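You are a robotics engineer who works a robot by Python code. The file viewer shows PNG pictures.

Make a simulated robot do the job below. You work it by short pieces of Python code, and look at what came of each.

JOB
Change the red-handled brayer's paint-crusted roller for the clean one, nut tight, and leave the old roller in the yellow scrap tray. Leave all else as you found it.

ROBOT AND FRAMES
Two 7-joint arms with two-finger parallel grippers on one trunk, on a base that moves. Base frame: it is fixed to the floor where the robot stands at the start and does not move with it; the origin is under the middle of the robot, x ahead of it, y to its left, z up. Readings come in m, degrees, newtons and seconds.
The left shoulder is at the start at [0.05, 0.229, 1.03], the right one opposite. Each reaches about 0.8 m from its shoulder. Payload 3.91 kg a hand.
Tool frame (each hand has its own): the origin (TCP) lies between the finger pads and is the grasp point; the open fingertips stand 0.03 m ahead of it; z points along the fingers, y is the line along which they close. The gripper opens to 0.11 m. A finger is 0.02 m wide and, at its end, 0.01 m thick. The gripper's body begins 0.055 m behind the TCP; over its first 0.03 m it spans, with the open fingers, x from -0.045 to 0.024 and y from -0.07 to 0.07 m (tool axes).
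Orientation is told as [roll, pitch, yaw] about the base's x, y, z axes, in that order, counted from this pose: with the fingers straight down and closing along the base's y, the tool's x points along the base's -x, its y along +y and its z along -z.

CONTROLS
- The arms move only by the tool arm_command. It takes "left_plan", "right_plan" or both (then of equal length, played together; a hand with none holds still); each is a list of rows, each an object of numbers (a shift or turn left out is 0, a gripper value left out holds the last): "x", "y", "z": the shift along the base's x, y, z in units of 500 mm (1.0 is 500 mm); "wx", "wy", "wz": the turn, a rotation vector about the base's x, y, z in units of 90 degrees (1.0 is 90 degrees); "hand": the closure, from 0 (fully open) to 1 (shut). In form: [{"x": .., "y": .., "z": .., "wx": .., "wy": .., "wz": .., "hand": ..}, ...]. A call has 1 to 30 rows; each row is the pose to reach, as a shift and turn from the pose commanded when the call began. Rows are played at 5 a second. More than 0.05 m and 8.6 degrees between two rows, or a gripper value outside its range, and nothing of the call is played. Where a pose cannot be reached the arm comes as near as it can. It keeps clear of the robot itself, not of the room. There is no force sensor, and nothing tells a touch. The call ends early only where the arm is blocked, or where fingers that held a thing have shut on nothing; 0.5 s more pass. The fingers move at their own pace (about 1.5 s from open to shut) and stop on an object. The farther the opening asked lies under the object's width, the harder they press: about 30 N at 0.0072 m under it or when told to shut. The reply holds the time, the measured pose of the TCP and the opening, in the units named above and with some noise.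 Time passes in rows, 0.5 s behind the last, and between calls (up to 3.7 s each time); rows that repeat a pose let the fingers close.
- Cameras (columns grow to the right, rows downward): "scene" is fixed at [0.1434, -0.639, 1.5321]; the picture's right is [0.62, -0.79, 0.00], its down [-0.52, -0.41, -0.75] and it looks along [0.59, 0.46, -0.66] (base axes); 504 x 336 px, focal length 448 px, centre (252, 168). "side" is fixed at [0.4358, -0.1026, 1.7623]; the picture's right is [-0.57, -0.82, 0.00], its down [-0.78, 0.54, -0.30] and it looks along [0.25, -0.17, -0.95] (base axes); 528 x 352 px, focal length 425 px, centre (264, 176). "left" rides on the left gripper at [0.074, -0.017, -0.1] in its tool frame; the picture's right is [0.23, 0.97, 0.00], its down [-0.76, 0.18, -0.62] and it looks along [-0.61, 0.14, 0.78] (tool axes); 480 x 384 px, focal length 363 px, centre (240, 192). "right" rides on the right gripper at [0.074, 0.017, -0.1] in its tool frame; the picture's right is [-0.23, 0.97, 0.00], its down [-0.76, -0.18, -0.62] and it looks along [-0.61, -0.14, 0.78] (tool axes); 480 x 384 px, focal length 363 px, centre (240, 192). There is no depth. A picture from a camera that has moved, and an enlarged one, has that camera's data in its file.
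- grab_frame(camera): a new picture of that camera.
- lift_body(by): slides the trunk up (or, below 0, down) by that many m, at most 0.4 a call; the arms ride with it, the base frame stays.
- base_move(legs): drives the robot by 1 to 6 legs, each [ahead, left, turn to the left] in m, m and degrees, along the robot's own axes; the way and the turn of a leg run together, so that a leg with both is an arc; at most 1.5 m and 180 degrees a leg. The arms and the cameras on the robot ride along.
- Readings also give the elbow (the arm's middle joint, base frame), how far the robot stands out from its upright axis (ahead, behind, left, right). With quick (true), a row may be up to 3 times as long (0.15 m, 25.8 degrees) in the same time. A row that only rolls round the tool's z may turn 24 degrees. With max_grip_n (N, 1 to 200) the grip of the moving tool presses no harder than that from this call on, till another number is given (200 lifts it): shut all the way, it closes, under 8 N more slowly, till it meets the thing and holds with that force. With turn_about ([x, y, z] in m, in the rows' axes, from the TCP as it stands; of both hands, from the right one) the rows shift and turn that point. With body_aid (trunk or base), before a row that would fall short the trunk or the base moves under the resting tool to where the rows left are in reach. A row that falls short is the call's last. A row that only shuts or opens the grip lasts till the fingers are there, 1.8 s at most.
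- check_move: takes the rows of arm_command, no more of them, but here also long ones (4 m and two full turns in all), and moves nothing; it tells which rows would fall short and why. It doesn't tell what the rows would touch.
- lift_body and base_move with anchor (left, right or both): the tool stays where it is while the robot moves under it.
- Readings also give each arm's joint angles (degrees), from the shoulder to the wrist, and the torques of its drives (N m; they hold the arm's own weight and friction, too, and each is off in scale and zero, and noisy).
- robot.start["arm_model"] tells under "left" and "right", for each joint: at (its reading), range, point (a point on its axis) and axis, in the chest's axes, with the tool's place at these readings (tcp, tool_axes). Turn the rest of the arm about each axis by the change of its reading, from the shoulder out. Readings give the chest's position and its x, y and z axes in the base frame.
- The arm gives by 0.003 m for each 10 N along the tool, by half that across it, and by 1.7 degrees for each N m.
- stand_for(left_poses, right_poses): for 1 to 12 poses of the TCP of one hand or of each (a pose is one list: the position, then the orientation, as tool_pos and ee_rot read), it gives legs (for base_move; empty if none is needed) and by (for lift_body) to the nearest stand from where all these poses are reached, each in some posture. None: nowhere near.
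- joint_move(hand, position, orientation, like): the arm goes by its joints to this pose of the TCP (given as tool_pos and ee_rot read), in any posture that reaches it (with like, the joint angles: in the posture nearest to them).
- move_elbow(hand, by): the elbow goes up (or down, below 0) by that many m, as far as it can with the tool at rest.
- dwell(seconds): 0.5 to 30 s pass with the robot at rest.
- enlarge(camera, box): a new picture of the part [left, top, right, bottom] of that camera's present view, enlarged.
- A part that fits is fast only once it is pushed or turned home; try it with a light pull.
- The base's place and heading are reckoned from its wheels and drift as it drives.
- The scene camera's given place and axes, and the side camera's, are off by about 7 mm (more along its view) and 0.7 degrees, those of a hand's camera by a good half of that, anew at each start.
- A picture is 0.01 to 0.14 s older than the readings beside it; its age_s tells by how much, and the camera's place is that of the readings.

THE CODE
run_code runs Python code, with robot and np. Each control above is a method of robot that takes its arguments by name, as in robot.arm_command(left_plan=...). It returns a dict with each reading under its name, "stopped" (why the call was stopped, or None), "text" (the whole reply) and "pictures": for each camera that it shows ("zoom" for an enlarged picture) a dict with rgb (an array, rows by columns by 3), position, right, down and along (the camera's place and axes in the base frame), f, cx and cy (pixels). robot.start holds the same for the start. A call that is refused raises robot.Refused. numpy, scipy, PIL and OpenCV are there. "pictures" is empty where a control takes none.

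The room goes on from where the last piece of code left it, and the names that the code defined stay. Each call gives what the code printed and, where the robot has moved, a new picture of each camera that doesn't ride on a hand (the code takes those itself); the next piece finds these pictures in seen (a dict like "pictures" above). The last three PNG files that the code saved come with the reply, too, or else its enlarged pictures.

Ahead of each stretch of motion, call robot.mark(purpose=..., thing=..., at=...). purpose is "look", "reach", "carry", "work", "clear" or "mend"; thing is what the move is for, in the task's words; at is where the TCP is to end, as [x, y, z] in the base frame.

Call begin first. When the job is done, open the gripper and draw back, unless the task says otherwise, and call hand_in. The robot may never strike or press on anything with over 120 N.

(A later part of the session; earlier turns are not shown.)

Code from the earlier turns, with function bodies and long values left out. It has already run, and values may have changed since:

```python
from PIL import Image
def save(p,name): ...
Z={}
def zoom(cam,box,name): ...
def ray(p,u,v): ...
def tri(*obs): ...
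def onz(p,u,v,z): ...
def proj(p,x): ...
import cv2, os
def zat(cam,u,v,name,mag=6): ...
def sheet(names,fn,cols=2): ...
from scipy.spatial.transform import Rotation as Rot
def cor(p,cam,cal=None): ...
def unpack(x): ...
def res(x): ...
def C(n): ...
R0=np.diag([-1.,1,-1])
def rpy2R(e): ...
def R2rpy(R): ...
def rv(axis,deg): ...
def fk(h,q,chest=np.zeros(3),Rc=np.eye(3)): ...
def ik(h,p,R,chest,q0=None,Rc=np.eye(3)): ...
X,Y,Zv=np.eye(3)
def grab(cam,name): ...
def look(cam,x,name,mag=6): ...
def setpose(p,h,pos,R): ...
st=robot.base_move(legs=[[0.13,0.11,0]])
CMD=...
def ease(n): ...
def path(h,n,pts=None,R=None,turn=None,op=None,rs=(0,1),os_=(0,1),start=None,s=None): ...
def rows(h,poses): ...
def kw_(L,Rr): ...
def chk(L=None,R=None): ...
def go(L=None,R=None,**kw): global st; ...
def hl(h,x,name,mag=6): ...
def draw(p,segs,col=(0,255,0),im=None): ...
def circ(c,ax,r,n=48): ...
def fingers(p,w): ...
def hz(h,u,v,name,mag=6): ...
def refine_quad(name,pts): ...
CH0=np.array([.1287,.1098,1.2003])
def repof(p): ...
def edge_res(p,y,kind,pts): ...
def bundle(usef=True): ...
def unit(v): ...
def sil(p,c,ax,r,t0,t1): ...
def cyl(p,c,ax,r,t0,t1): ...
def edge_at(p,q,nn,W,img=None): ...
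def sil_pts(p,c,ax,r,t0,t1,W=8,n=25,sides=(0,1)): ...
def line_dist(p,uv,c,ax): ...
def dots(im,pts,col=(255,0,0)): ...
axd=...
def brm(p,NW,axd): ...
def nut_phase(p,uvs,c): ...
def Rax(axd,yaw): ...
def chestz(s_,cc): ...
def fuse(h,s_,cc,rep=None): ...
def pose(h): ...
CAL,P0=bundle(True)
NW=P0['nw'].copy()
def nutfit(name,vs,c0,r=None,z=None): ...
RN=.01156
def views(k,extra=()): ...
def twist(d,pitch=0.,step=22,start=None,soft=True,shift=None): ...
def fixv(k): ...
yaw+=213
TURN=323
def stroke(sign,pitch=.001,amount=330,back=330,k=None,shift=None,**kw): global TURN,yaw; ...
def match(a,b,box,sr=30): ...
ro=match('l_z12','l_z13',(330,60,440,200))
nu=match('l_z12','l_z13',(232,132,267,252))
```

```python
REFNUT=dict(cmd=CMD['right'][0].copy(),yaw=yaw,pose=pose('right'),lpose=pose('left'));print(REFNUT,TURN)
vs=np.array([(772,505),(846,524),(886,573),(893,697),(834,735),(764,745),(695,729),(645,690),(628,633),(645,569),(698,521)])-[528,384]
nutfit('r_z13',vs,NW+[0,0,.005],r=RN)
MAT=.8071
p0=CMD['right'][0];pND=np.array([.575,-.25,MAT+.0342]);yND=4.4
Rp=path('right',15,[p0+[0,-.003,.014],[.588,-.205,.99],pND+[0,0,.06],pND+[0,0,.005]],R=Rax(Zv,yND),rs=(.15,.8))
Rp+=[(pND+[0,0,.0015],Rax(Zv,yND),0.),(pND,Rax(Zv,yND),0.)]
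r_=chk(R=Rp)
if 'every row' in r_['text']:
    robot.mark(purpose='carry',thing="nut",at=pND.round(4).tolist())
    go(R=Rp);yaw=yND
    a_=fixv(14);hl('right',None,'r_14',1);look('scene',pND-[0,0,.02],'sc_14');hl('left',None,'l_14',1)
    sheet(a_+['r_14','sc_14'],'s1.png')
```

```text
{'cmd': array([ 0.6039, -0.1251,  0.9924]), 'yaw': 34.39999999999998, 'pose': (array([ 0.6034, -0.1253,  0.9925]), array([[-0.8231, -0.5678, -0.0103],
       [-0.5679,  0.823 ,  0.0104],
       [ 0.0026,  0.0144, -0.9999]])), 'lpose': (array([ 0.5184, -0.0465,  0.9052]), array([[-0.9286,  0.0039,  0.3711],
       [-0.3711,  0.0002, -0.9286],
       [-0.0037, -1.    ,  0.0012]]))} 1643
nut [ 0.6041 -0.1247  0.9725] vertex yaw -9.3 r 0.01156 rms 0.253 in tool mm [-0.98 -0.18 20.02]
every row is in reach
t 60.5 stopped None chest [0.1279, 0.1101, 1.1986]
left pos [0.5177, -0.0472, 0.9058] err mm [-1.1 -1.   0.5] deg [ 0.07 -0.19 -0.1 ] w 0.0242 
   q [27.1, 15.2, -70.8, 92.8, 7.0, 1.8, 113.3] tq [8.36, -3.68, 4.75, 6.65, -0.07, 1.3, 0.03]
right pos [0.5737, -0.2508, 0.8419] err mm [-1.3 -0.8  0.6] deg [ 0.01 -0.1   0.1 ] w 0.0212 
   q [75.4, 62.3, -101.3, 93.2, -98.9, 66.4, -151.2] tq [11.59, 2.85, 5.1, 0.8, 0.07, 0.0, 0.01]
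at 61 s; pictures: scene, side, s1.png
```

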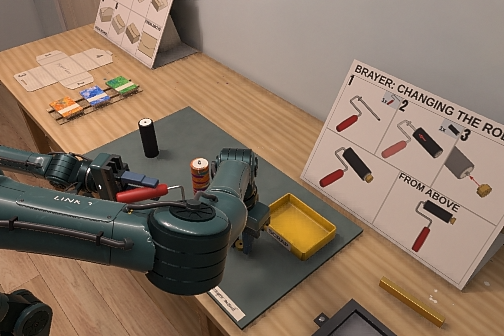

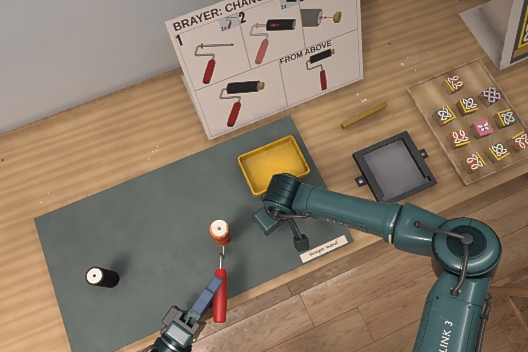

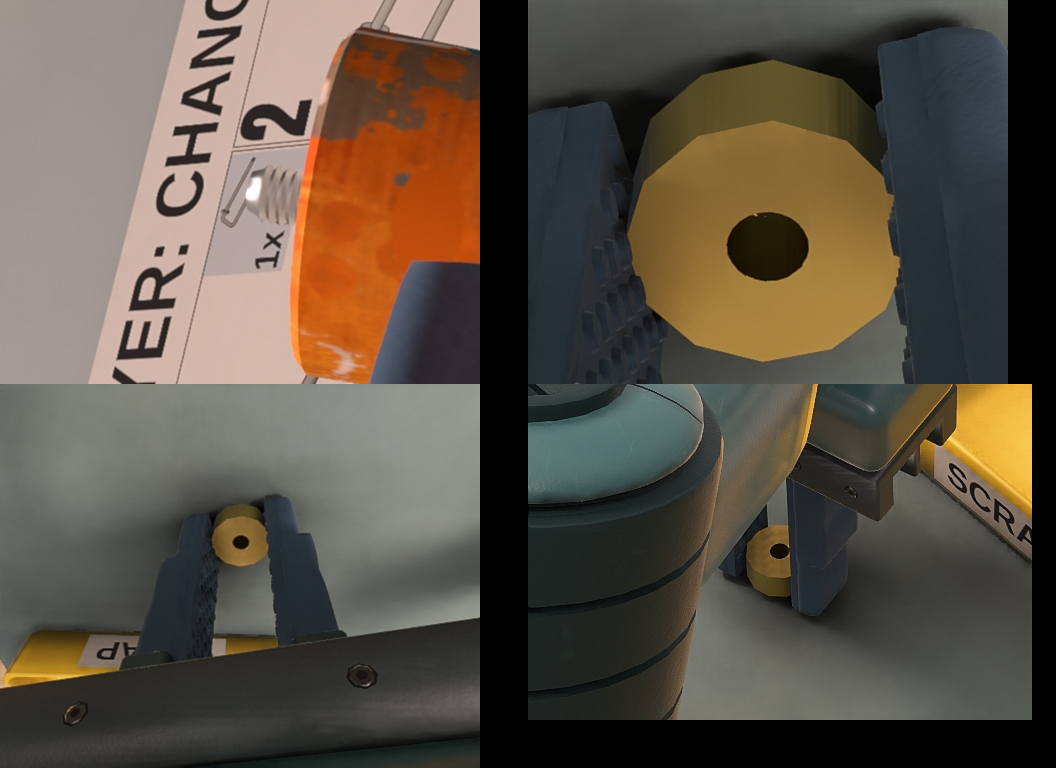

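```python
from scipy.spatial import cKDTree
def boxpts(lo,hi,s=.005):
    g=[np.linspace(a,b,max(2,int((b-a)/s)+2)) for a,b in zip(lo,hi)];G=np.array(np.meshgrid(*g,indexing='ij')).reshape(3,-1).T
    return G[(np.isclose(G,lo)|np.isclose(G,hi)).any(1)]
def handpts(h,p,R,w):
    s=1 if h=='right' else -1
    P={'fing':np.vstack([boxpts([-.01,w/2,-.055],[.01,w/2+.012,.03],.003),boxpts([-.01,-w/2-.012,-.055],[.01,-w/2,.03],.003)]),
       'body':np.vstack([boxpts([-.045,-.07,-.13],[.024,.07,-.055]),boxpts([-.045,-.05,-.24],[.045,.05,-.13],.008),boxpts([-.085,-.025,-.15],[-.045,.025,-.08])]),
       'cam':boxpts([.06,.02*s-.028,-.15],[.118,.02*s+.028,-.083])}
    return {k:p+v@R.T for k,v in P.items()}
def cylpts(a,b,r):
    a,b=np.array(a),np.array(b);return np.vstack([circ(a+(b-a)*t,b-a,r,16) for t in np.linspace(0,1,int(np.linalg.norm(b-a)/.003)+2)])
def brayerpts(c,u,ax,roller=True):
    P=[cylpts(c-.063*ax,c+.057*ax,.003),cylpts(c-.063*ax,c-.063*ax-.042*u,.003),cylpts(c-.063*ax-.042*u,c-.042*u,.003),cylpts(c-.042*u,c-.068*u,.003),cylpts(c-.068*u,c-.172*u,.014)]
    if roller:P.append(cylpts(c-.05*ax,c+.05*ax,.018))
    return np.vstack(P)
TR=np.array([[.7402,-.2537],[.7161,-.3860],[.6226,-.3688],[.6470,-.2360]])
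for i,(a,b) in enumerate([((107,138),(750-528,21)),((346,39),(960-528,175)),((426,198),(814-528,287)),((180,305),(607-528,117))]):
    t_=tri((C('sd_tray'),*a),(C('sc_tray'),*b))[0];TR[i]=t_[:2];print(t_)
traypts=np.vstack([[np.r_[TR[i]+(TR[(i+1)%4]-TR[i])*t,z] for t in np.linspace(0,1,40) for z in(.815,.825,.838)] for i in range(4)])
def clear(h,poses,obs,w=None,held=None):
    T={k:cKDTree(v) for k,v in obs.items()};best={}
    for i,(p,R,o) in enumerate(poses):
        H=handpts(h,p,R,max(o,w or 0))
        if held is not None:H['held']=p+held@R.T
        for a,P in H.items():
            for k,t in list(T.items())+[('mat',None)]:
                d=P[:,2].min()-MAT if t is None else t.query(P,distance_upper_bound=.06)[0].min()
                if d<best.get((a,k),(.05,))[0]:best[(a,k)]=(round(float(d),4),i)
    print(best)
uW=rv(Zv,-35)@X
AWc=NW-.0655*axd
def Rtilt(al,ph): return rv(Zv,al)@rv(Y,-ph)@rv(Zv,180)@R0
Rold=Rot.from_rotvec(np.cross(Zv,axd)).as_matrix()@Rtilt(56,55)
pold=AWc+.023*axd-.021*Rold[:,2];pre=pold-.035*Rold[:,2];print(pold,pre)
p0=CMD['right'][0]
Rp=[(p0,CMD['right'][1],.034)]+path('right',22,[p0+[0,0,.025],[.565,-.225,.94],pre],R=Rold,op=.056,rs=(.15,1),os_=(.2,1),start=(p0,CMD['right'][1],.034))
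def obsL(roller=True): return dict(br=brayerpts(AWc,uW,axd,roller),left=np.vstack(list(handpts('left',*CMD['left'],.024).values())),tray=traypts)
clear('right',Rp+[(pold,Rold,.056)],obsL())
chk(R=Rp+[(pold,Rold,.056),(pold+axd*.12,Rold,.056)])
q=st['right_joint angles']
Rtr=Rtilt(80,-35)
for p,R,o in Rp[::4]+[(pold,Rold,0),(pold+axd*.12,Rold,0),(np.array([.68,-.29,.85]),Rtr,0)]:
    q,e=ik('right',p,R,CH0,q);print(q.round(),round(e,1))
```

```text
[ 0.7401 -0.2534  0.8378]
[ 0.7159 -0.3854  0.8377]
[ 0.6225 -0.3681  0.838 ]
[ 0.6475 -0.2354  0.8361]
[ 0.5935 -0.1386  0.9373] [ 0.5776 -0.1625  0.9573]
{('fing', 'mat'): (0.0042, 0), ('body', 'br'): (0.0353, 0), ('fing', 'br'): (0.0076, 23), ('fing', 'left'): (0.043, 23)}
every row is in reach
[  75.   62. -101.   93.  -99.   66. -151.] 0.0
[  77.   63. -100.   95.  -98.   69. -151.] 0.0
[  78.   66.  -96.   90.  -78.   72. -137.] 0.0
[  78.   72.  -93.   91.  -63.   69. -118.] 0.0
[ 75.  77. -93.  97. -51.  55. -98.] 0.0
[ 73.  81. -96. 107. -46.  33. -73.] 0.0
[  74.   75. -100.  108.  -50.   21.  -62.] 0.0
[ 88.  80. -94. 114. -61.  36. -39.] 0.0
[  86.   29. -129.   55.  -97.   77.  -47.] 0.0
at 61 s; pictures: scene, side
```

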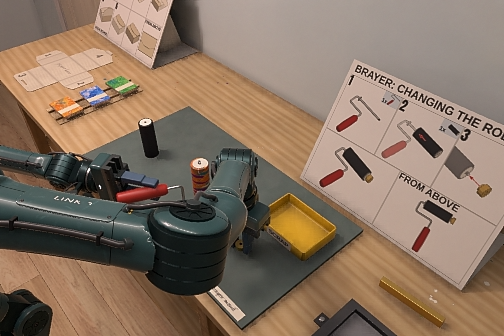

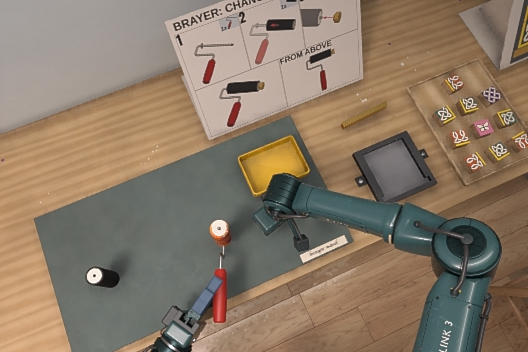

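```python
look('side',NW-[0,0,.01],'sd_t14');look('scene',NW-[0,0,.03],'sc_t14')
REFND=dict(cmd=CMD['right'][0].copy(),pose=pose('right'))
robot.mark(purpose='reach',thing="paint-crusted roller",at=pold.round(4).tolist())
go(R=Rp)
hl('right',None,'r_15',1);hl('right',NW-[0,0,.05],'r_o15',1.8);hl('right',NW-[0,0,.012],'r_t15',4);fixv(15);look('scene',pND-[0,0,.025],'sc_15')
sheet(['sd_t14','sc_t14','r_15',draw(C('r_o15'),cyl(C('r_o15'),NW,axd,.018,-.115,-.017)),'r_t15','sc_15'],'s1.png')
```

```text
t 65.8 stopped None chest [0.1279, 0.1101, 1.1989]
left pos [0.5176, -0.0473, 0.9058] err mm [-1.2 -1.1  0.5] deg [ 0.07 -0.19 -0.1 ] w 0.0242 
   q [27.1, 15.2, -70.8, 92.8, 7.0, 1.9, 113.3] tq [8.86, -3.81, 4.77, 6.54, -0.03, 1.32, 0.04]
right pos [0.5759, -0.163, 0.9593] err mm [-1.7 -0.5  2. ] deg [ 0.1  -0.07  0.07] w 0.0565 
   q [69.9, 81.1, -93.3, 110.4, -49.6, 26.4, -62.9] tq [8.83, 4.01, 5.32, 1.24, 0.38, -0.31, 0.01]
at 66 s; pictures: scene, side, s1.png
```

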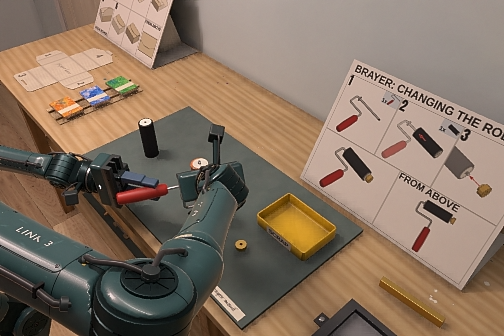

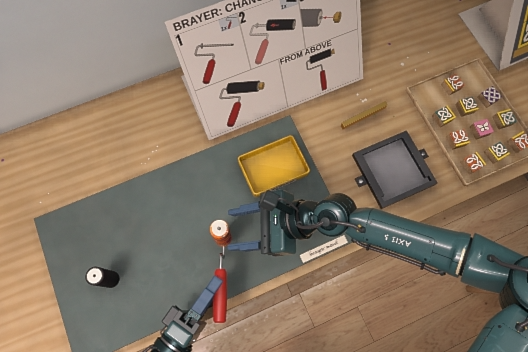

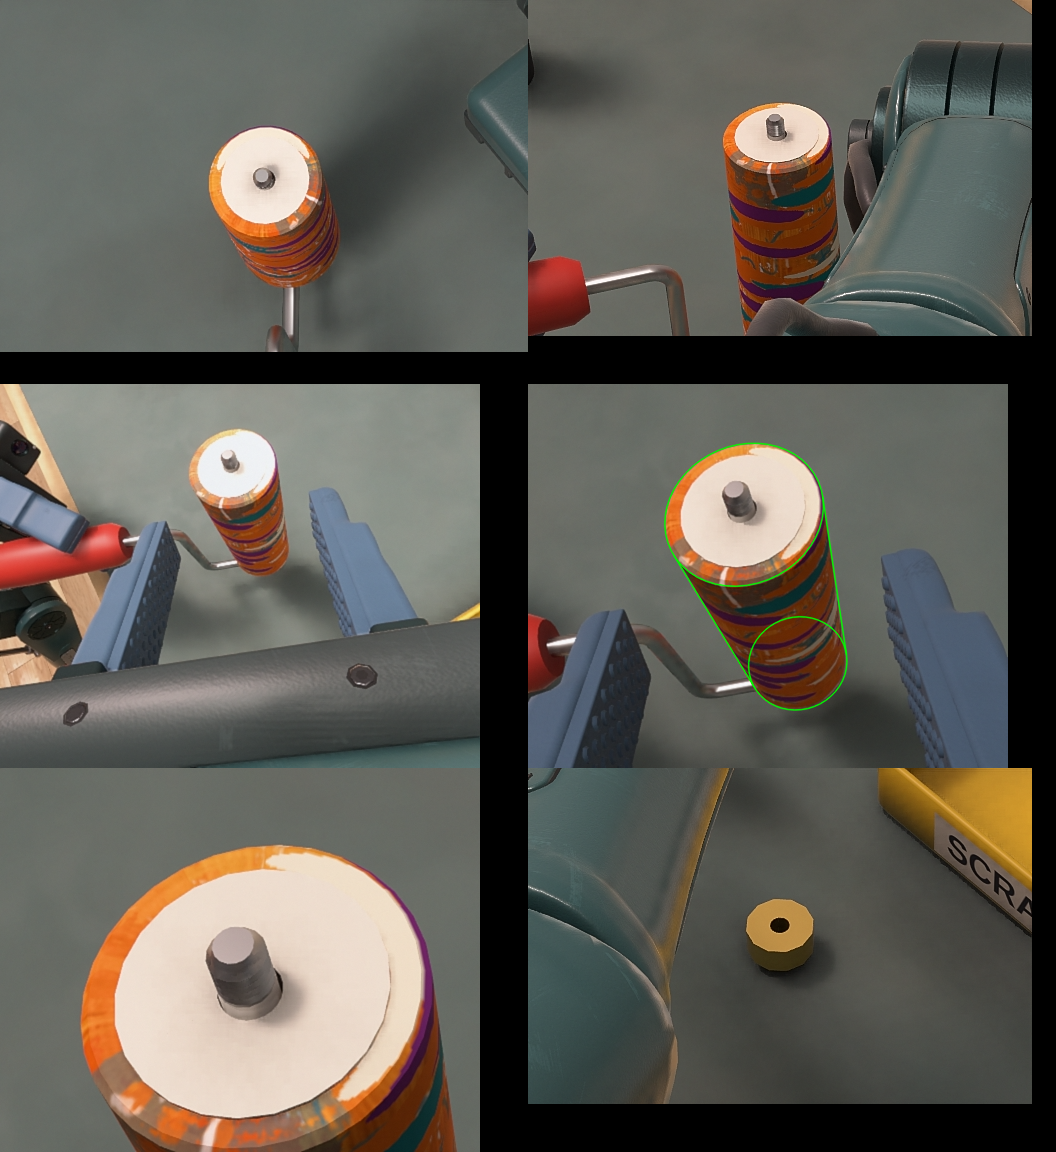

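```python
TIP,e_=tri((C('r_t15'),233,945-768),(C('sd_t14'),261.5,176),(C('sc_t14'),775-528,119.5));print(TIP,e_,proj(C('l_z15'),TIP))
robot.mark(purpose='reach',thing="paint-crusted roller",at=pold.round(4).tolist())
go(R=path('right',4,[pold])+[(pold,Rold,0.)])
hl('right',None,'r_16',1);hl('left',None,'l_16',1)
assert abs(st['right_gripper_width']-.035)<.003
robot.mark(purpose='work',thing="paint-crusted roller",at=(pold+axd*.122).round(4).tolist())
go(R=path('right',11,[pold+axd*.122]))
hl('right',None,'r_17',1);hl('left',None,'l_17',1)
sheet(['r_16','l_16','r_17','l_17'],'s1.png')
```

```text
[ 0.6033 -0.1245  0.9585] [0.0006, 0.0002, 0.0004] [272.111  211.3735]
t 67.8 stopped None chest [0.1279, 0.1102, 1.1989]
left pos [0.5176, -0.0472, 0.9058] err mm [-1.2 -1.   0.5] deg [-0.02 -0.22 -0.1 ] w 0.0242 
   q [27.1, 15.3, -70.9, 92.7, 7.0, 2.0, 113.3] tq [9.01, -3.89, 4.92, 6.13, 0.07, 1.41, 0.05]
right pos [0.5913, -0.1396, 0.936] err mm [-2.2 -1.  -1.3] deg [ 0.02 -0.02  0.07] w 0.0343 
   q [69.0, 75.2, -94.6, 107.8, -52.9, 22.6, -59.9] tq [8.98, 3.09, 5.29, 1.56, 0.26, -0.35, 0.01]
t 70.4 stopped None chest [0.1275, 0.1106, 1.2]
left pos [0.5183, -0.0472, 0.9059] err mm [-0.5 -1.   0.6] deg [ 0.13 -0.06 -0.1 ] w 0.0242 
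   q [27.3, 15.3, -71.0, 92.8, 7.1, 1.6, 113.4] tq [8.74, -3.15, 4.39, 6.02, 0.04, 1.12, 0.06]
right pos [0.5941, -0.1402, 1.0597] err mm [-0.5 -0.4  0.4] deg [-0.01 -0.06  0.08] w 0.0344 
   q [86.7, 80.4, -92.4, 114.6, -61.1, 36.4, -38.9] tq [9.67, 1.3, 6.44, 0.44, 0.52, -0.65, 0.02]
at 70 s; pictures: scene, side, s1.png
```

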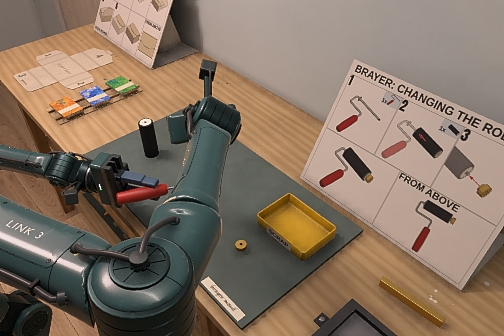

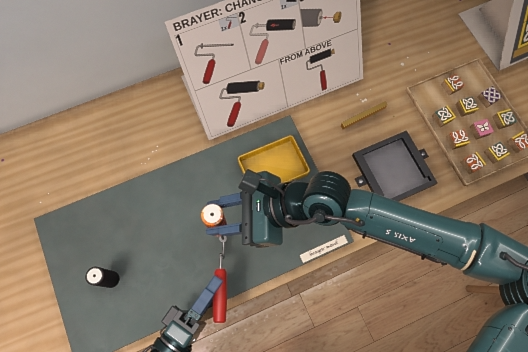

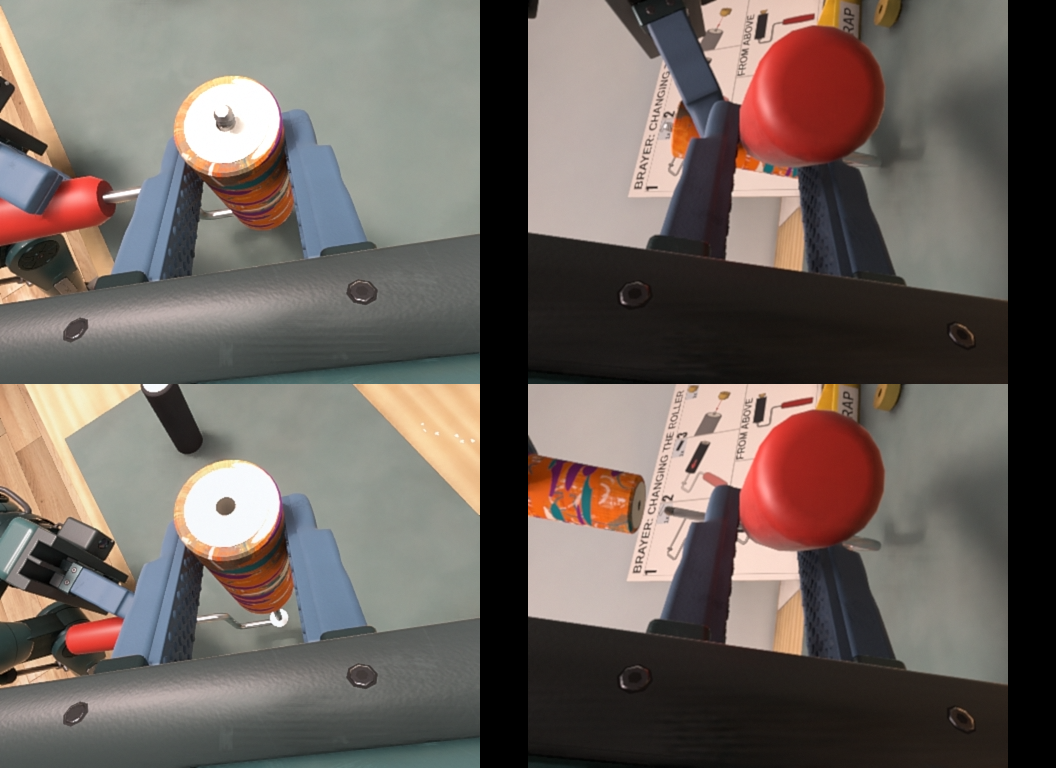

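```python
hz('left',125,124,'l_i17',6);hz('right',250,170,'r_o17',1.8)
cT=Rold.T@(AWc-pold);aT=Rold.T@axd
Rtr=Rtilt(79.6,-35);ctr=np.r_[TR.mean(0),MAT+.003+.018+.0005];ptr=ctr-Rtr@cT;print(ptr,Rtr@aT)
p0=CMD['right'][0]
Rp=path('right',18,[[.635,-.215,1.03],ptr+[0,0,.07],ptr+[0,0,.003]],R=Rtr,rs=(0.03,.8))+[(ptr,Rtr,0.)]
ob=obsL(False);ob['nut']=cylpts(pND-[0,0,.034],pND-[0,0,.019],.012)
clear('right',Rp,ob,w=.05,held=cylpts(cT-.05*aT,cT+.05*aT,.018))
r_=chk(R=Rp)
sheet(['l_i17','r_o17'],'s1.png')
```

```text
[ 0.6878 -0.2761  0.8458] [0.1805 0.9836 0.    ]
{('held', 'br'): (0.0113, 1), ('fing', 'tray'): (0.0102, 18), ('held', 'tray'): (0.0172, 18), ('fing', 'mat'): (0.0084, 18), ('held', 'mat'): (0.0037, 18), ('cam', 'mat'): (0.039, 18), ('body', 'tray'): (0.0433, 18)}
every row is in reach
at 70 s; pictures: scene, side, s1.png
```

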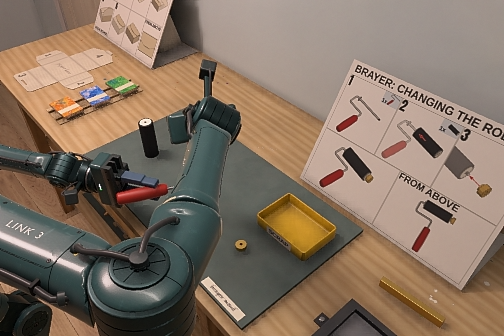

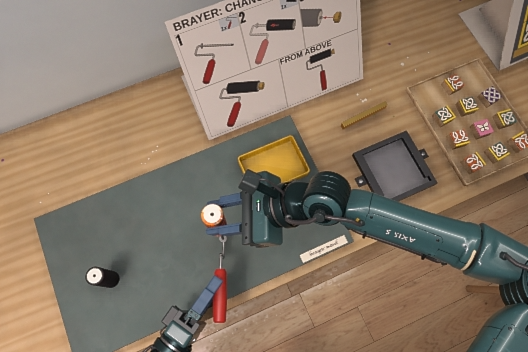

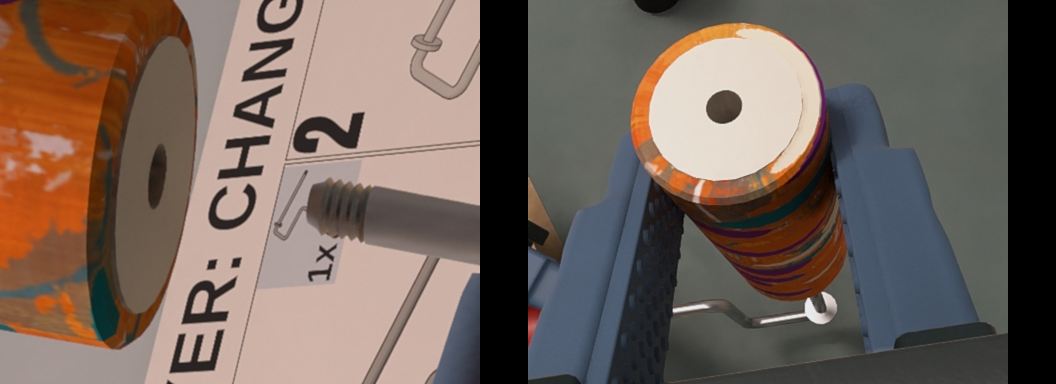

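```python
robot.mark(purpose='carry',thing="paint-crusted roller",at=ptr.round(4).tolist())
go(R=Rp)
hl('right',None,'r_18',1);hz('right',250,170,'r_o18',1.8);look('scene',ctr,'sc_18',4);look('side',ctr,'sd_18',4);look('side',TIP,'sd_t18');look('scene',TIP-[0,0,.055],'sc_t18',5)
sheet(['r_18','r_o18','sc_18','sd_18','sd_t18','sc_t18'],'s1.png')
```

```text
t 74.4 stopped None chest [0.1287, 0.1096, 1.1997]
left pos [0.5182, -0.0472, 0.906] err mm [-0.6 -1.   0.7] deg [ 0.17 -0.15 -0.1 ] w 0.0242 
   q [27.3, 15.3, -71.0, 93.0, 7.1, 1.5, 113.5] tq [8.87, -3.25, 4.18, 5.88, 0.05, 1.12, 0.05]
right pos [0.686, -0.2762, 0.8482] err mm [-1.8 -0.1  2.4] deg [-0.05 -0.24 -0.43] w 0.0344 
   q [80.7, 28.4, -116.4, 52.3, -106.1, 82.6, -47.4] tq [15.95, 0.95, 2.98, -1.25, -0.23, 0.19, 0.06]
at 74 s; pictures: scene, side, s1.png
```

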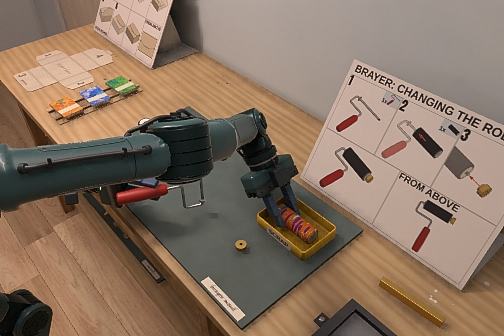

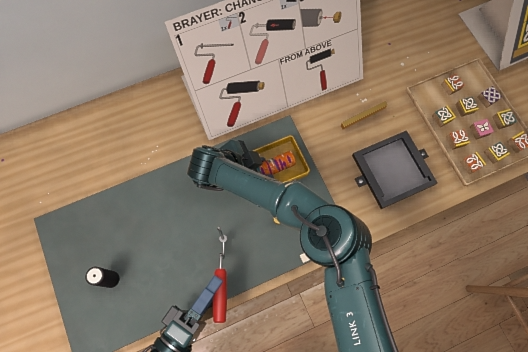

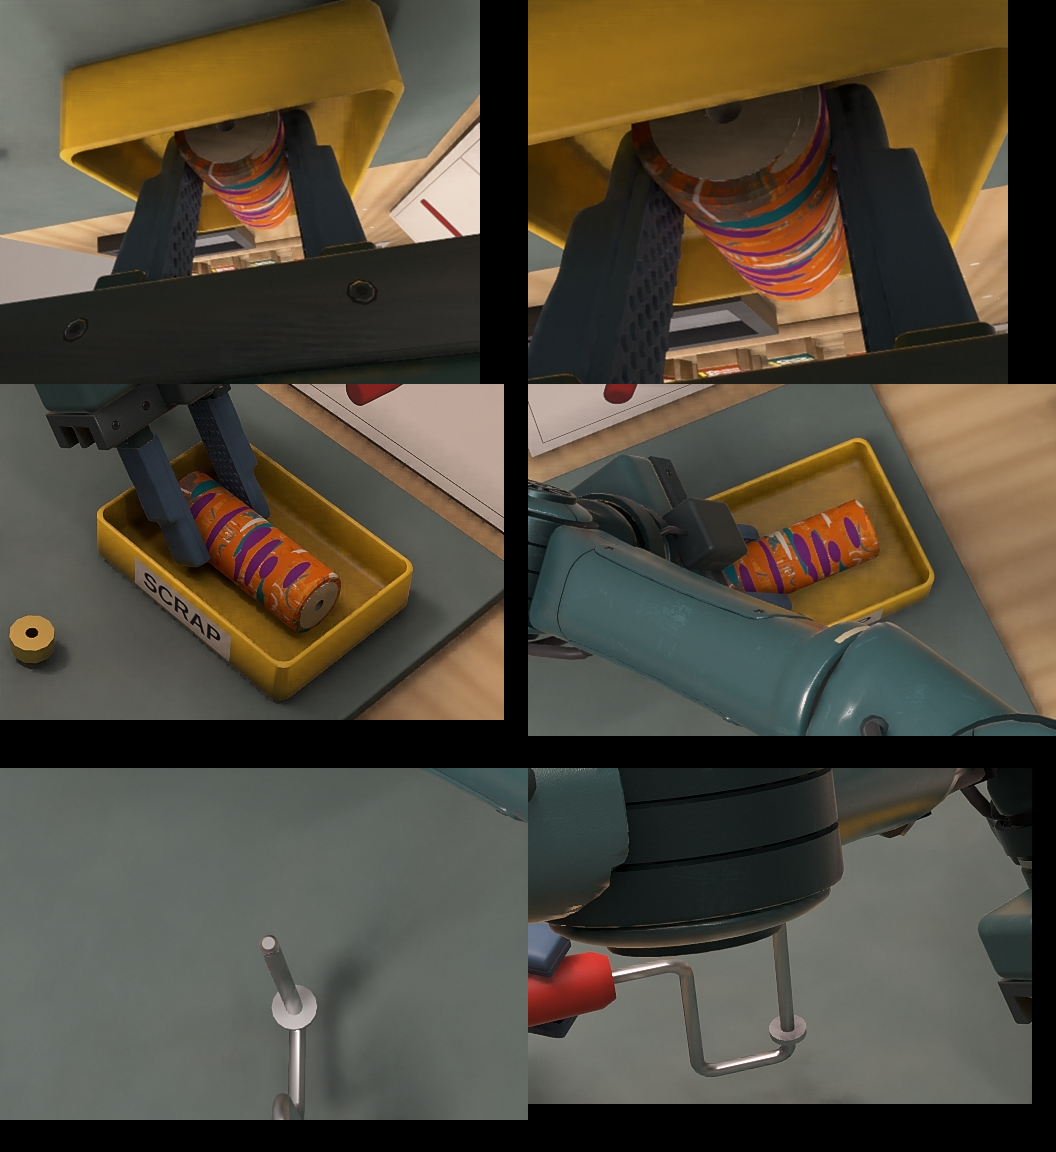

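```python
CL=P0['cl'].copy();yaw=-127.;Rcl=Rax(Zv,yaw);pcl=CL-[0,0,.004];p0=CMD['right'][0]
Rp=[(p0,Rtr,.05)]+path('right',19,[p0+[.003,.015,.07],[.69,-.10,1.0],[.674,.10,.99],CL+[0,0,.042]],R=Rcl,op=.056,rs=(.1,.8),os_=(.3,1),start=(p0,Rtr,.05))
ob['clean']=cylpts(CL,CL-[0,0,.1],.018)
clear('right',Rp+[(pcl,Rcl,.056)],ob)
r_=chk(R=Rp+[(pcl,Rcl,.056)])
if 'every row' in r_['text']:
    robot.mark(purpose='reach',thing="clean roller",at=pcl.round(4).tolist())
    go(R=Rp)
    hl('right',None,'r_19',1);hl('right',CL-[0,0,.035],'r_c19',2.3);look('scene',ctr,'sc_19',4);look('scene',TIP-[0,0,.055],'sc_t19',5)
    sheet(['r_19',draw(C('r_c19'),cyl(C('r_c19'),CL,Zv,.018,-.1,-.002)+[circ(CL,Zv,.0033)]),'sc_19','sc_t19'],'s1.png')
```

```text
{('fing', 'tray'): (0.0099, 1), ('fing', 'mat'): (0.0084, 0), ('body', 'tray'): (0.0433, 0), ('cam', 'mat'): (0.039, 0), ('fing', 'br'): (0.0426, 9), ('fing', 'clean'): (0.0102, 20)}
every row is in reach
t 79.3 stopped None chest [0.1281, 0.1107, 1.2008]
left pos [0.5182, -0.0472, 0.906] err mm [-0.6 -1.   0.7] deg [ 0.13 -0.06 -0.1 ] w 0.0242 
   q [27.2, 15.3, -70.9, 92.9, 3.4, 1.6, 117.0] tq [8.74, -3.44, 4.36, 5.92, 0.08, 1.08, 0.08]
right pos [0.6693, 0.1236, 0.9502] err mm [-1.7  0.4 -0.1] deg [-0.06 -0.08  0.  ] w 0.0561 
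   q [87.1, 2.4, -97.5, 58.8, -88.6, 82.0, 3.5] tq [18.06, 0.77, 4.56, -0.04, 0.04, -0.01, 0.06]
at 79 s; pictures: scene, side, s1.png
```

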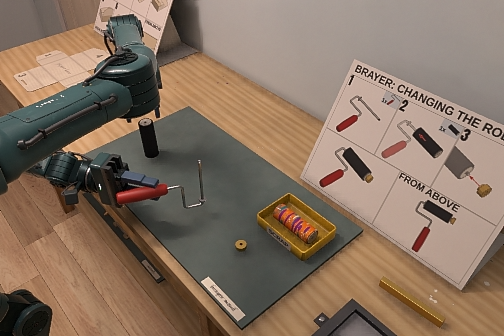

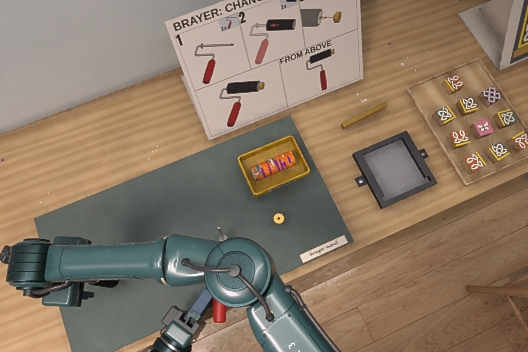

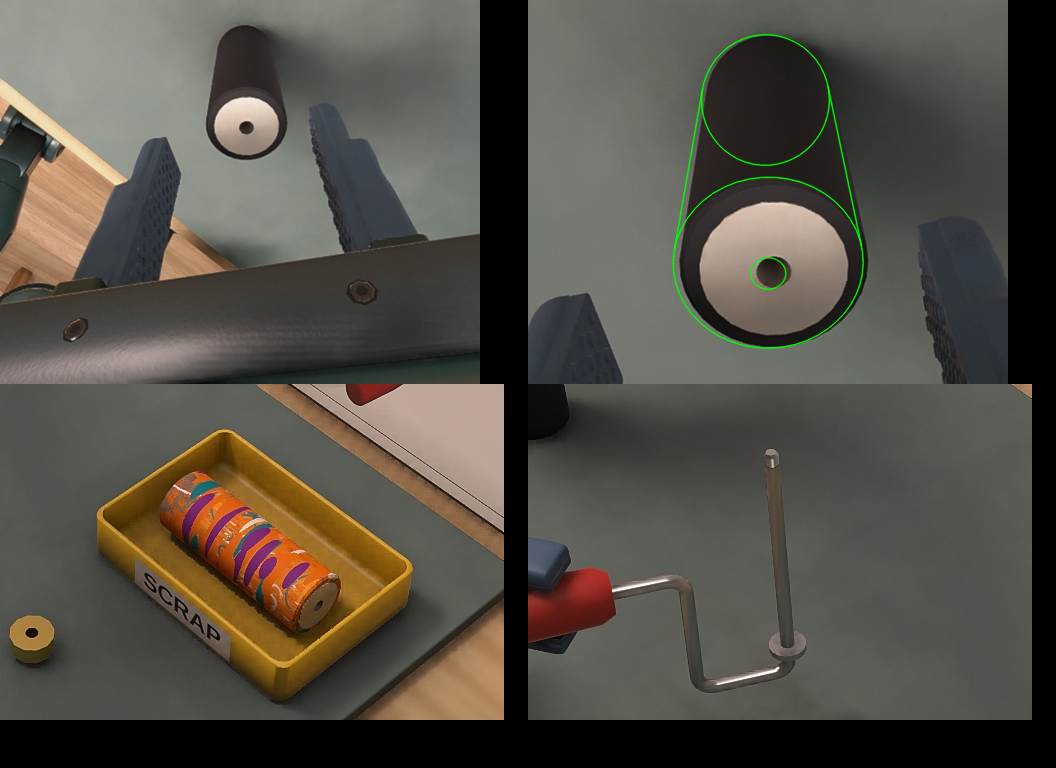

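```python
c_=onz(C('r_c19'),773.7-528,272,CL[2]-.0005);o,R=pose('right');print(c_-CL,R.T@(c_-o),o-CMD['right'][0])
T2,e1=tri((C('sd_t18'),268.5,943-768),(C('sc_t19'),770.5-528,452-384));B2,e2=tri((C('sd_t18'),294,1006.5-768),(C('sc_t19'),787.3-528,643-384))
print(T2,e1,B2,e2,np.degrees(unit(T2-B2)[:2]),np.linalg.norm(T2-B2));print(tri((C('sd_t14'),261.5,176),(C('sc_t14'),775-528,119.5)))
pcl=np.r_[(c_-(o-CMD['right'][0]))[:2],CL[2]-.004]
robot.mark(purpose='reach',thing="clean roller",at=pcl.round(4).tolist())
go(R=path('right',5,[pcl])+[(pcl,Rcl,0.)])
hl('right',None,'r_20',1);hz('right',240,150,'r_c20',1.6)
sheet(['r_20',draw(C('r_c20'),cyl(C('r_c20'),c_,Zv,.018,-.1,-.002)+[circ(c_,Zv,.0033)])],'s1.png')
```

```text
[ 0.0007 -0.0007 -0.0005] [0.     0.0025 0.0424] [-0.0013  0.0008 -0.0001]
[ 0.603  -0.125   0.9594] [0.0, 0.0] [ 0.6015 -0.1227  0.8523] [0.0002, 0.0002] [ 0.8307 -1.2257] 0.10710457841193281
(array([ 0.6033, -0.1246,  0.9581]), [0.0, 0.0])
t 81.4 stopped None chest [0.128, 0.1107, 1.2008]
left pos [0.5182, -0.0472, 0.906] err mm [-0.6 -1.   0.7] deg [ 0.17 -0.15 -0.1 ] w 0.0242 
   q [27.2, 15.3, -70.9, 92.9, 3.4, 1.6, 117.0] tq [8.67, -3.6, 4.52, 6.21, 0.03, 1.09, 0.09]
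right pos [0.6726, 0.1219, 0.9055] err mm [-0.4  0.2  1.2] deg [-0.06 -0.08  0.  ] w 0.0356 
   q [82.7, 1.1, -99.3, 55.1, -90.6, 78.1, 1.6] tq [17.2, 0.04, 4.3, -0.6, -0.01, 0.09, 0.0]
at 81 s; pictures: scene, side, s1.png
```

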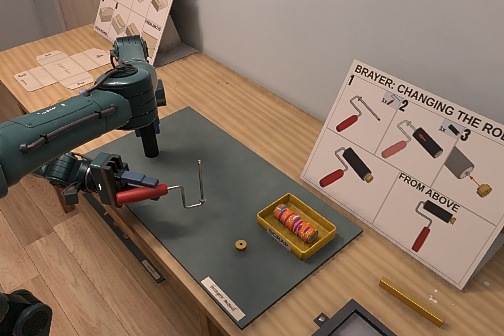

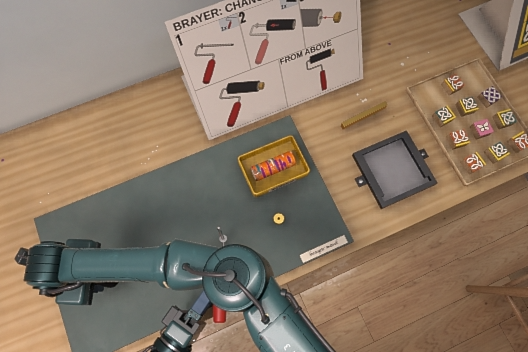

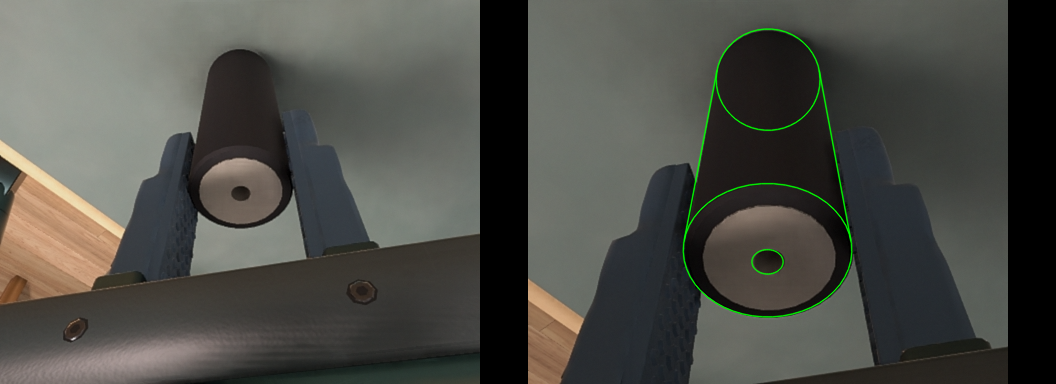

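```python
o,R=pose('right');bT=R.T@(np.r_[c_[:2],MAT]-o);rT=R.T@Zv;print(bT,rT,o-CMD['right'][0])
axd=unit([np.radians(.8),np.radians(-1.15),1]);TIP=T2.copy()
Rin=Rax(axd,yaw);phov=TIP+.005*axd-Rin@bT+[.0005,0,0];print(phov)
Rp=path('right',16,[pcl+[-.002,-.008,.06],[.635,-.02,1.07],phov+[.002,.008,.008],phov],R=Rin)
ob=obsL(False)
clear('right',Rp,ob,w=.036,held=cylpts(bT,bT+.1*rT,.018))
r_=chk(R=Rp)
if 'every row' in r_['text']:
    robot.mark(purpose='carry',thing="clean roller",at=phov.round(4).tolist())
    go(R=Rp)
    def insviews(k):
        hz('left',130,126,'l_i%s'%k,6);hz('right',240,150,'r_c%s'%k,1.6);hz('right',240,45,'r_b%s'%k,4);look('scene',TIP,'sc_i%s'%k)
        o,R=pose('right');p=C('r_b%s'%k)
        return ['l_i%s'%k,'r_c%s'%k,draw(p,cyl(p,o+R@bT,R@rT,.018,0.002,.1)+sil(p,TIP,axd,.003,-.107,0)+[circ(TIP-.107*axd,axd,.008)]),'sc_i%s'%k]
    sheet(insviews(21),'s1.png')
```

```text
[-0.0001 -0.0005  0.0979] [-0.0005  0.0003 -1.    ] [-0.0008  0.0006  0.0007]
[ 0.6054 -0.1272  1.0623]
{('held', 'mat'): (0.0064, 0), ('held', 'br'): (0.0134, 13)}
every row is in reach
t 85.0 stopped None chest [0.1277, 0.1101, 1.1987]
left pos [0.5183, -0.0472, 0.9059] err mm [-0.5 -1.   0.6] deg [ 0.13 -0.06 -0.1 ] w 0.0242 
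   q [27.3, 15.3, -70.9, 93.1, 3.5, 1.3, 117.1] tq [8.05, -3.71, 4.48, 6.29, 0.01, 1.04, 0.01]
right pos [0.6054, -0.1274, 1.063] err mm [-0.  -0.2  0.7] deg [-0.33 -0.04  0.  ] w 0.0356 
   q [99.2, 49.1, -92.7, 97.6, -82.4, 93.3, -4.5] tq [14.36, -0.21, 5.88, -0.95, 0.08, 0.03, 0.03]
at 85 s; pictures: scene, side, s1.png
```

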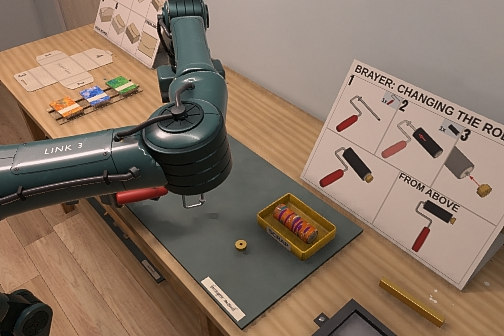

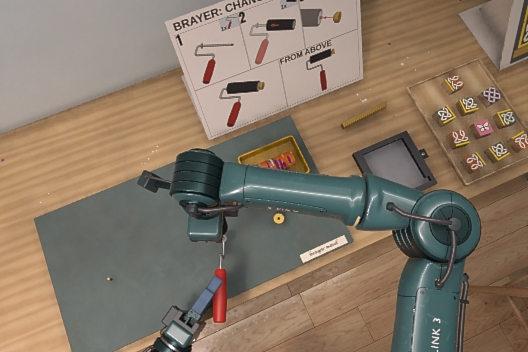

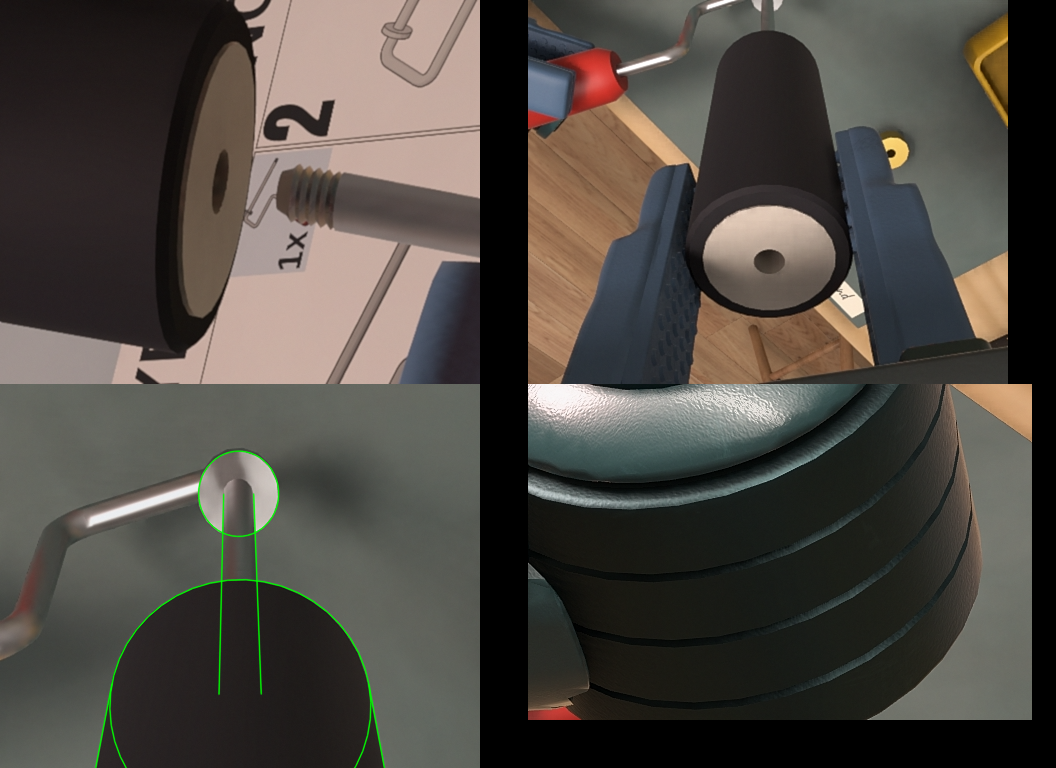

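```python
zat('side',110,279,'sd_peg',12);look('scene',np.r_[c_[:2],MAT],'sc_peg')
sheet(['sd_peg','sc_peg'],'s1.png')
p=C('l_i21');a,b=proj(p,TIP),proj(p,TIP+.006*axd);print(a,b,b-a)
tip_uv=np.array([283,194.5]);bore_uv=np.array([220,181.5]);d=unit(b-a);print('along mm',(bore_uv-tip_uv)@d/10.1,'across mm',np.cross(d,bore_uv-tip_uv)/9.2)
o,R=pose('right');print('model offset',(o+R@bT-TIP)*1000, R.T@(o+R@bT-TIP)*1000)
```

```text
[289.624  203.5587] [230.5272 191.9911] [-59.0968 -11.5676]
along mm 6.368707287843379 across mm 0.07129961008115268
model offset [ 0.1889 -0.0357  5.2286] [ 0.1026  0.0702 -5.2307]
at 85 s; pictures: s1.png
```

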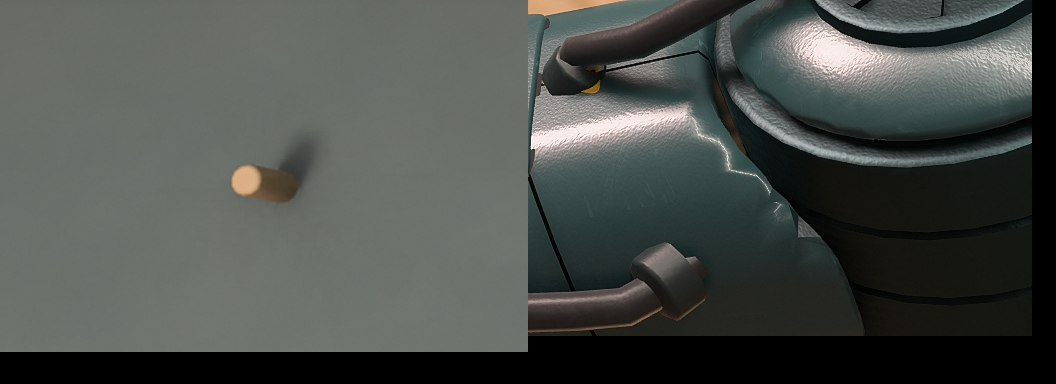

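```python
robot.mark(purpose='work',thing="clean roller",at=(phov-.112*axd).round(4).tolist())
go(R=[(phov-axd*d,Rin,0.) for d in(.003,.006,.009,.014,.022)])
sheet(insviews(22),'s1.png')
```

```text
t 86.5 stopped None chest [0.1287, 0.1085, 1.1987]
left pos [0.5183, -0.0472, 0.9064] err mm [-0.5 -1.   1.1] deg [ 0.02 -0.32 -0.2 ] w 0.0243 
   q [27.1, 15.2, -70.7, 92.8, 3.3, 2.1, 116.8] tq [8.73, -3.92, 4.87, 5.88, -0.08, 1.1, 0.01]
right pos [0.6025, -0.1267, 1.0395] err mm [-2.6  0.1 -0.8] deg [-0.11 -0.08  0.1 ] w 0.0356 
   q [97.6, 49.6, -94.8, 98.4, -83.7, 90.0, -4.5] tq [13.86, 0.31, 5.74, -0.34, 0.14, 0.01, 0.06]
at 86 s; pictures: scene, side, s1.png
```

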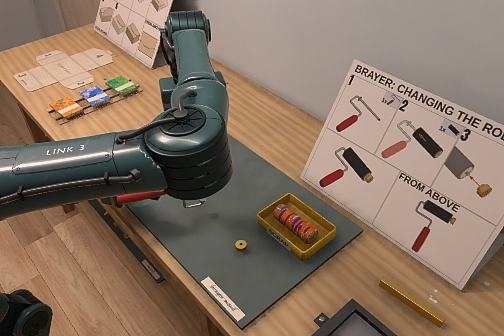

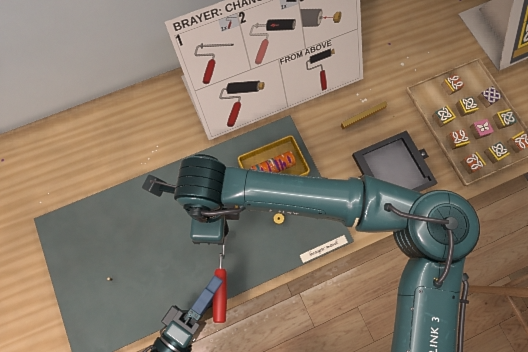

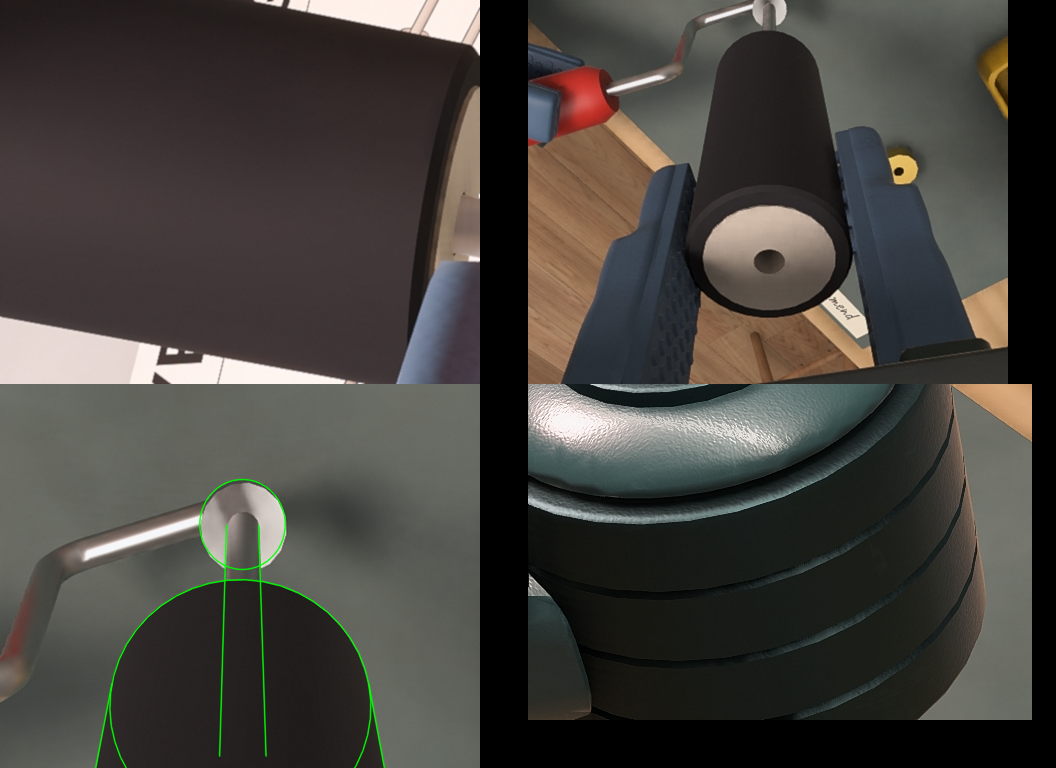

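```python
pin=phov-.1118*axd+[.0005,0,0]
go(R=path('right',8,[pin+.002*axd])+[(pin,Rin,0.)])
hl('right',None,'r_23',1);hl('left',None,'l_23',1)
v_=insviews(23);look('scene',TIP-[0,0,.1],'sc_b23')
sheet(v_[:2]+['r_23','sc_b23'],'s1.png')
```

```text
t 88.6 stopped None chest [0.1287, 0.1086, 1.1987]
left pos [0.5184, -0.0471, 0.9056] err mm [-0.4 -0.9  0.3] deg [-0.02 -0.22 -0.  ] w 0.0243 
   q [27.0, 15.2, -70.7, 92.8, 3.3, 1.9, 116.9] tq [8.3, -4.06, 4.2, 6.51, 0.02, 1.13, 0.02]
right pos [0.6032, -0.1254, 0.9503] err mm [-1.2 -0.4 -0.2] deg [-0.05 -0.    0.  ] w 0.0356 
   q [88.1, 48.8, -98.1, 97.6, -91.1, 80.4, -4.2] tq [14.12, 0.42, 5.8, 0.02, 0.04, 0.02, 0.01]
at 89 s; pictures: scene, side, s1.png
```

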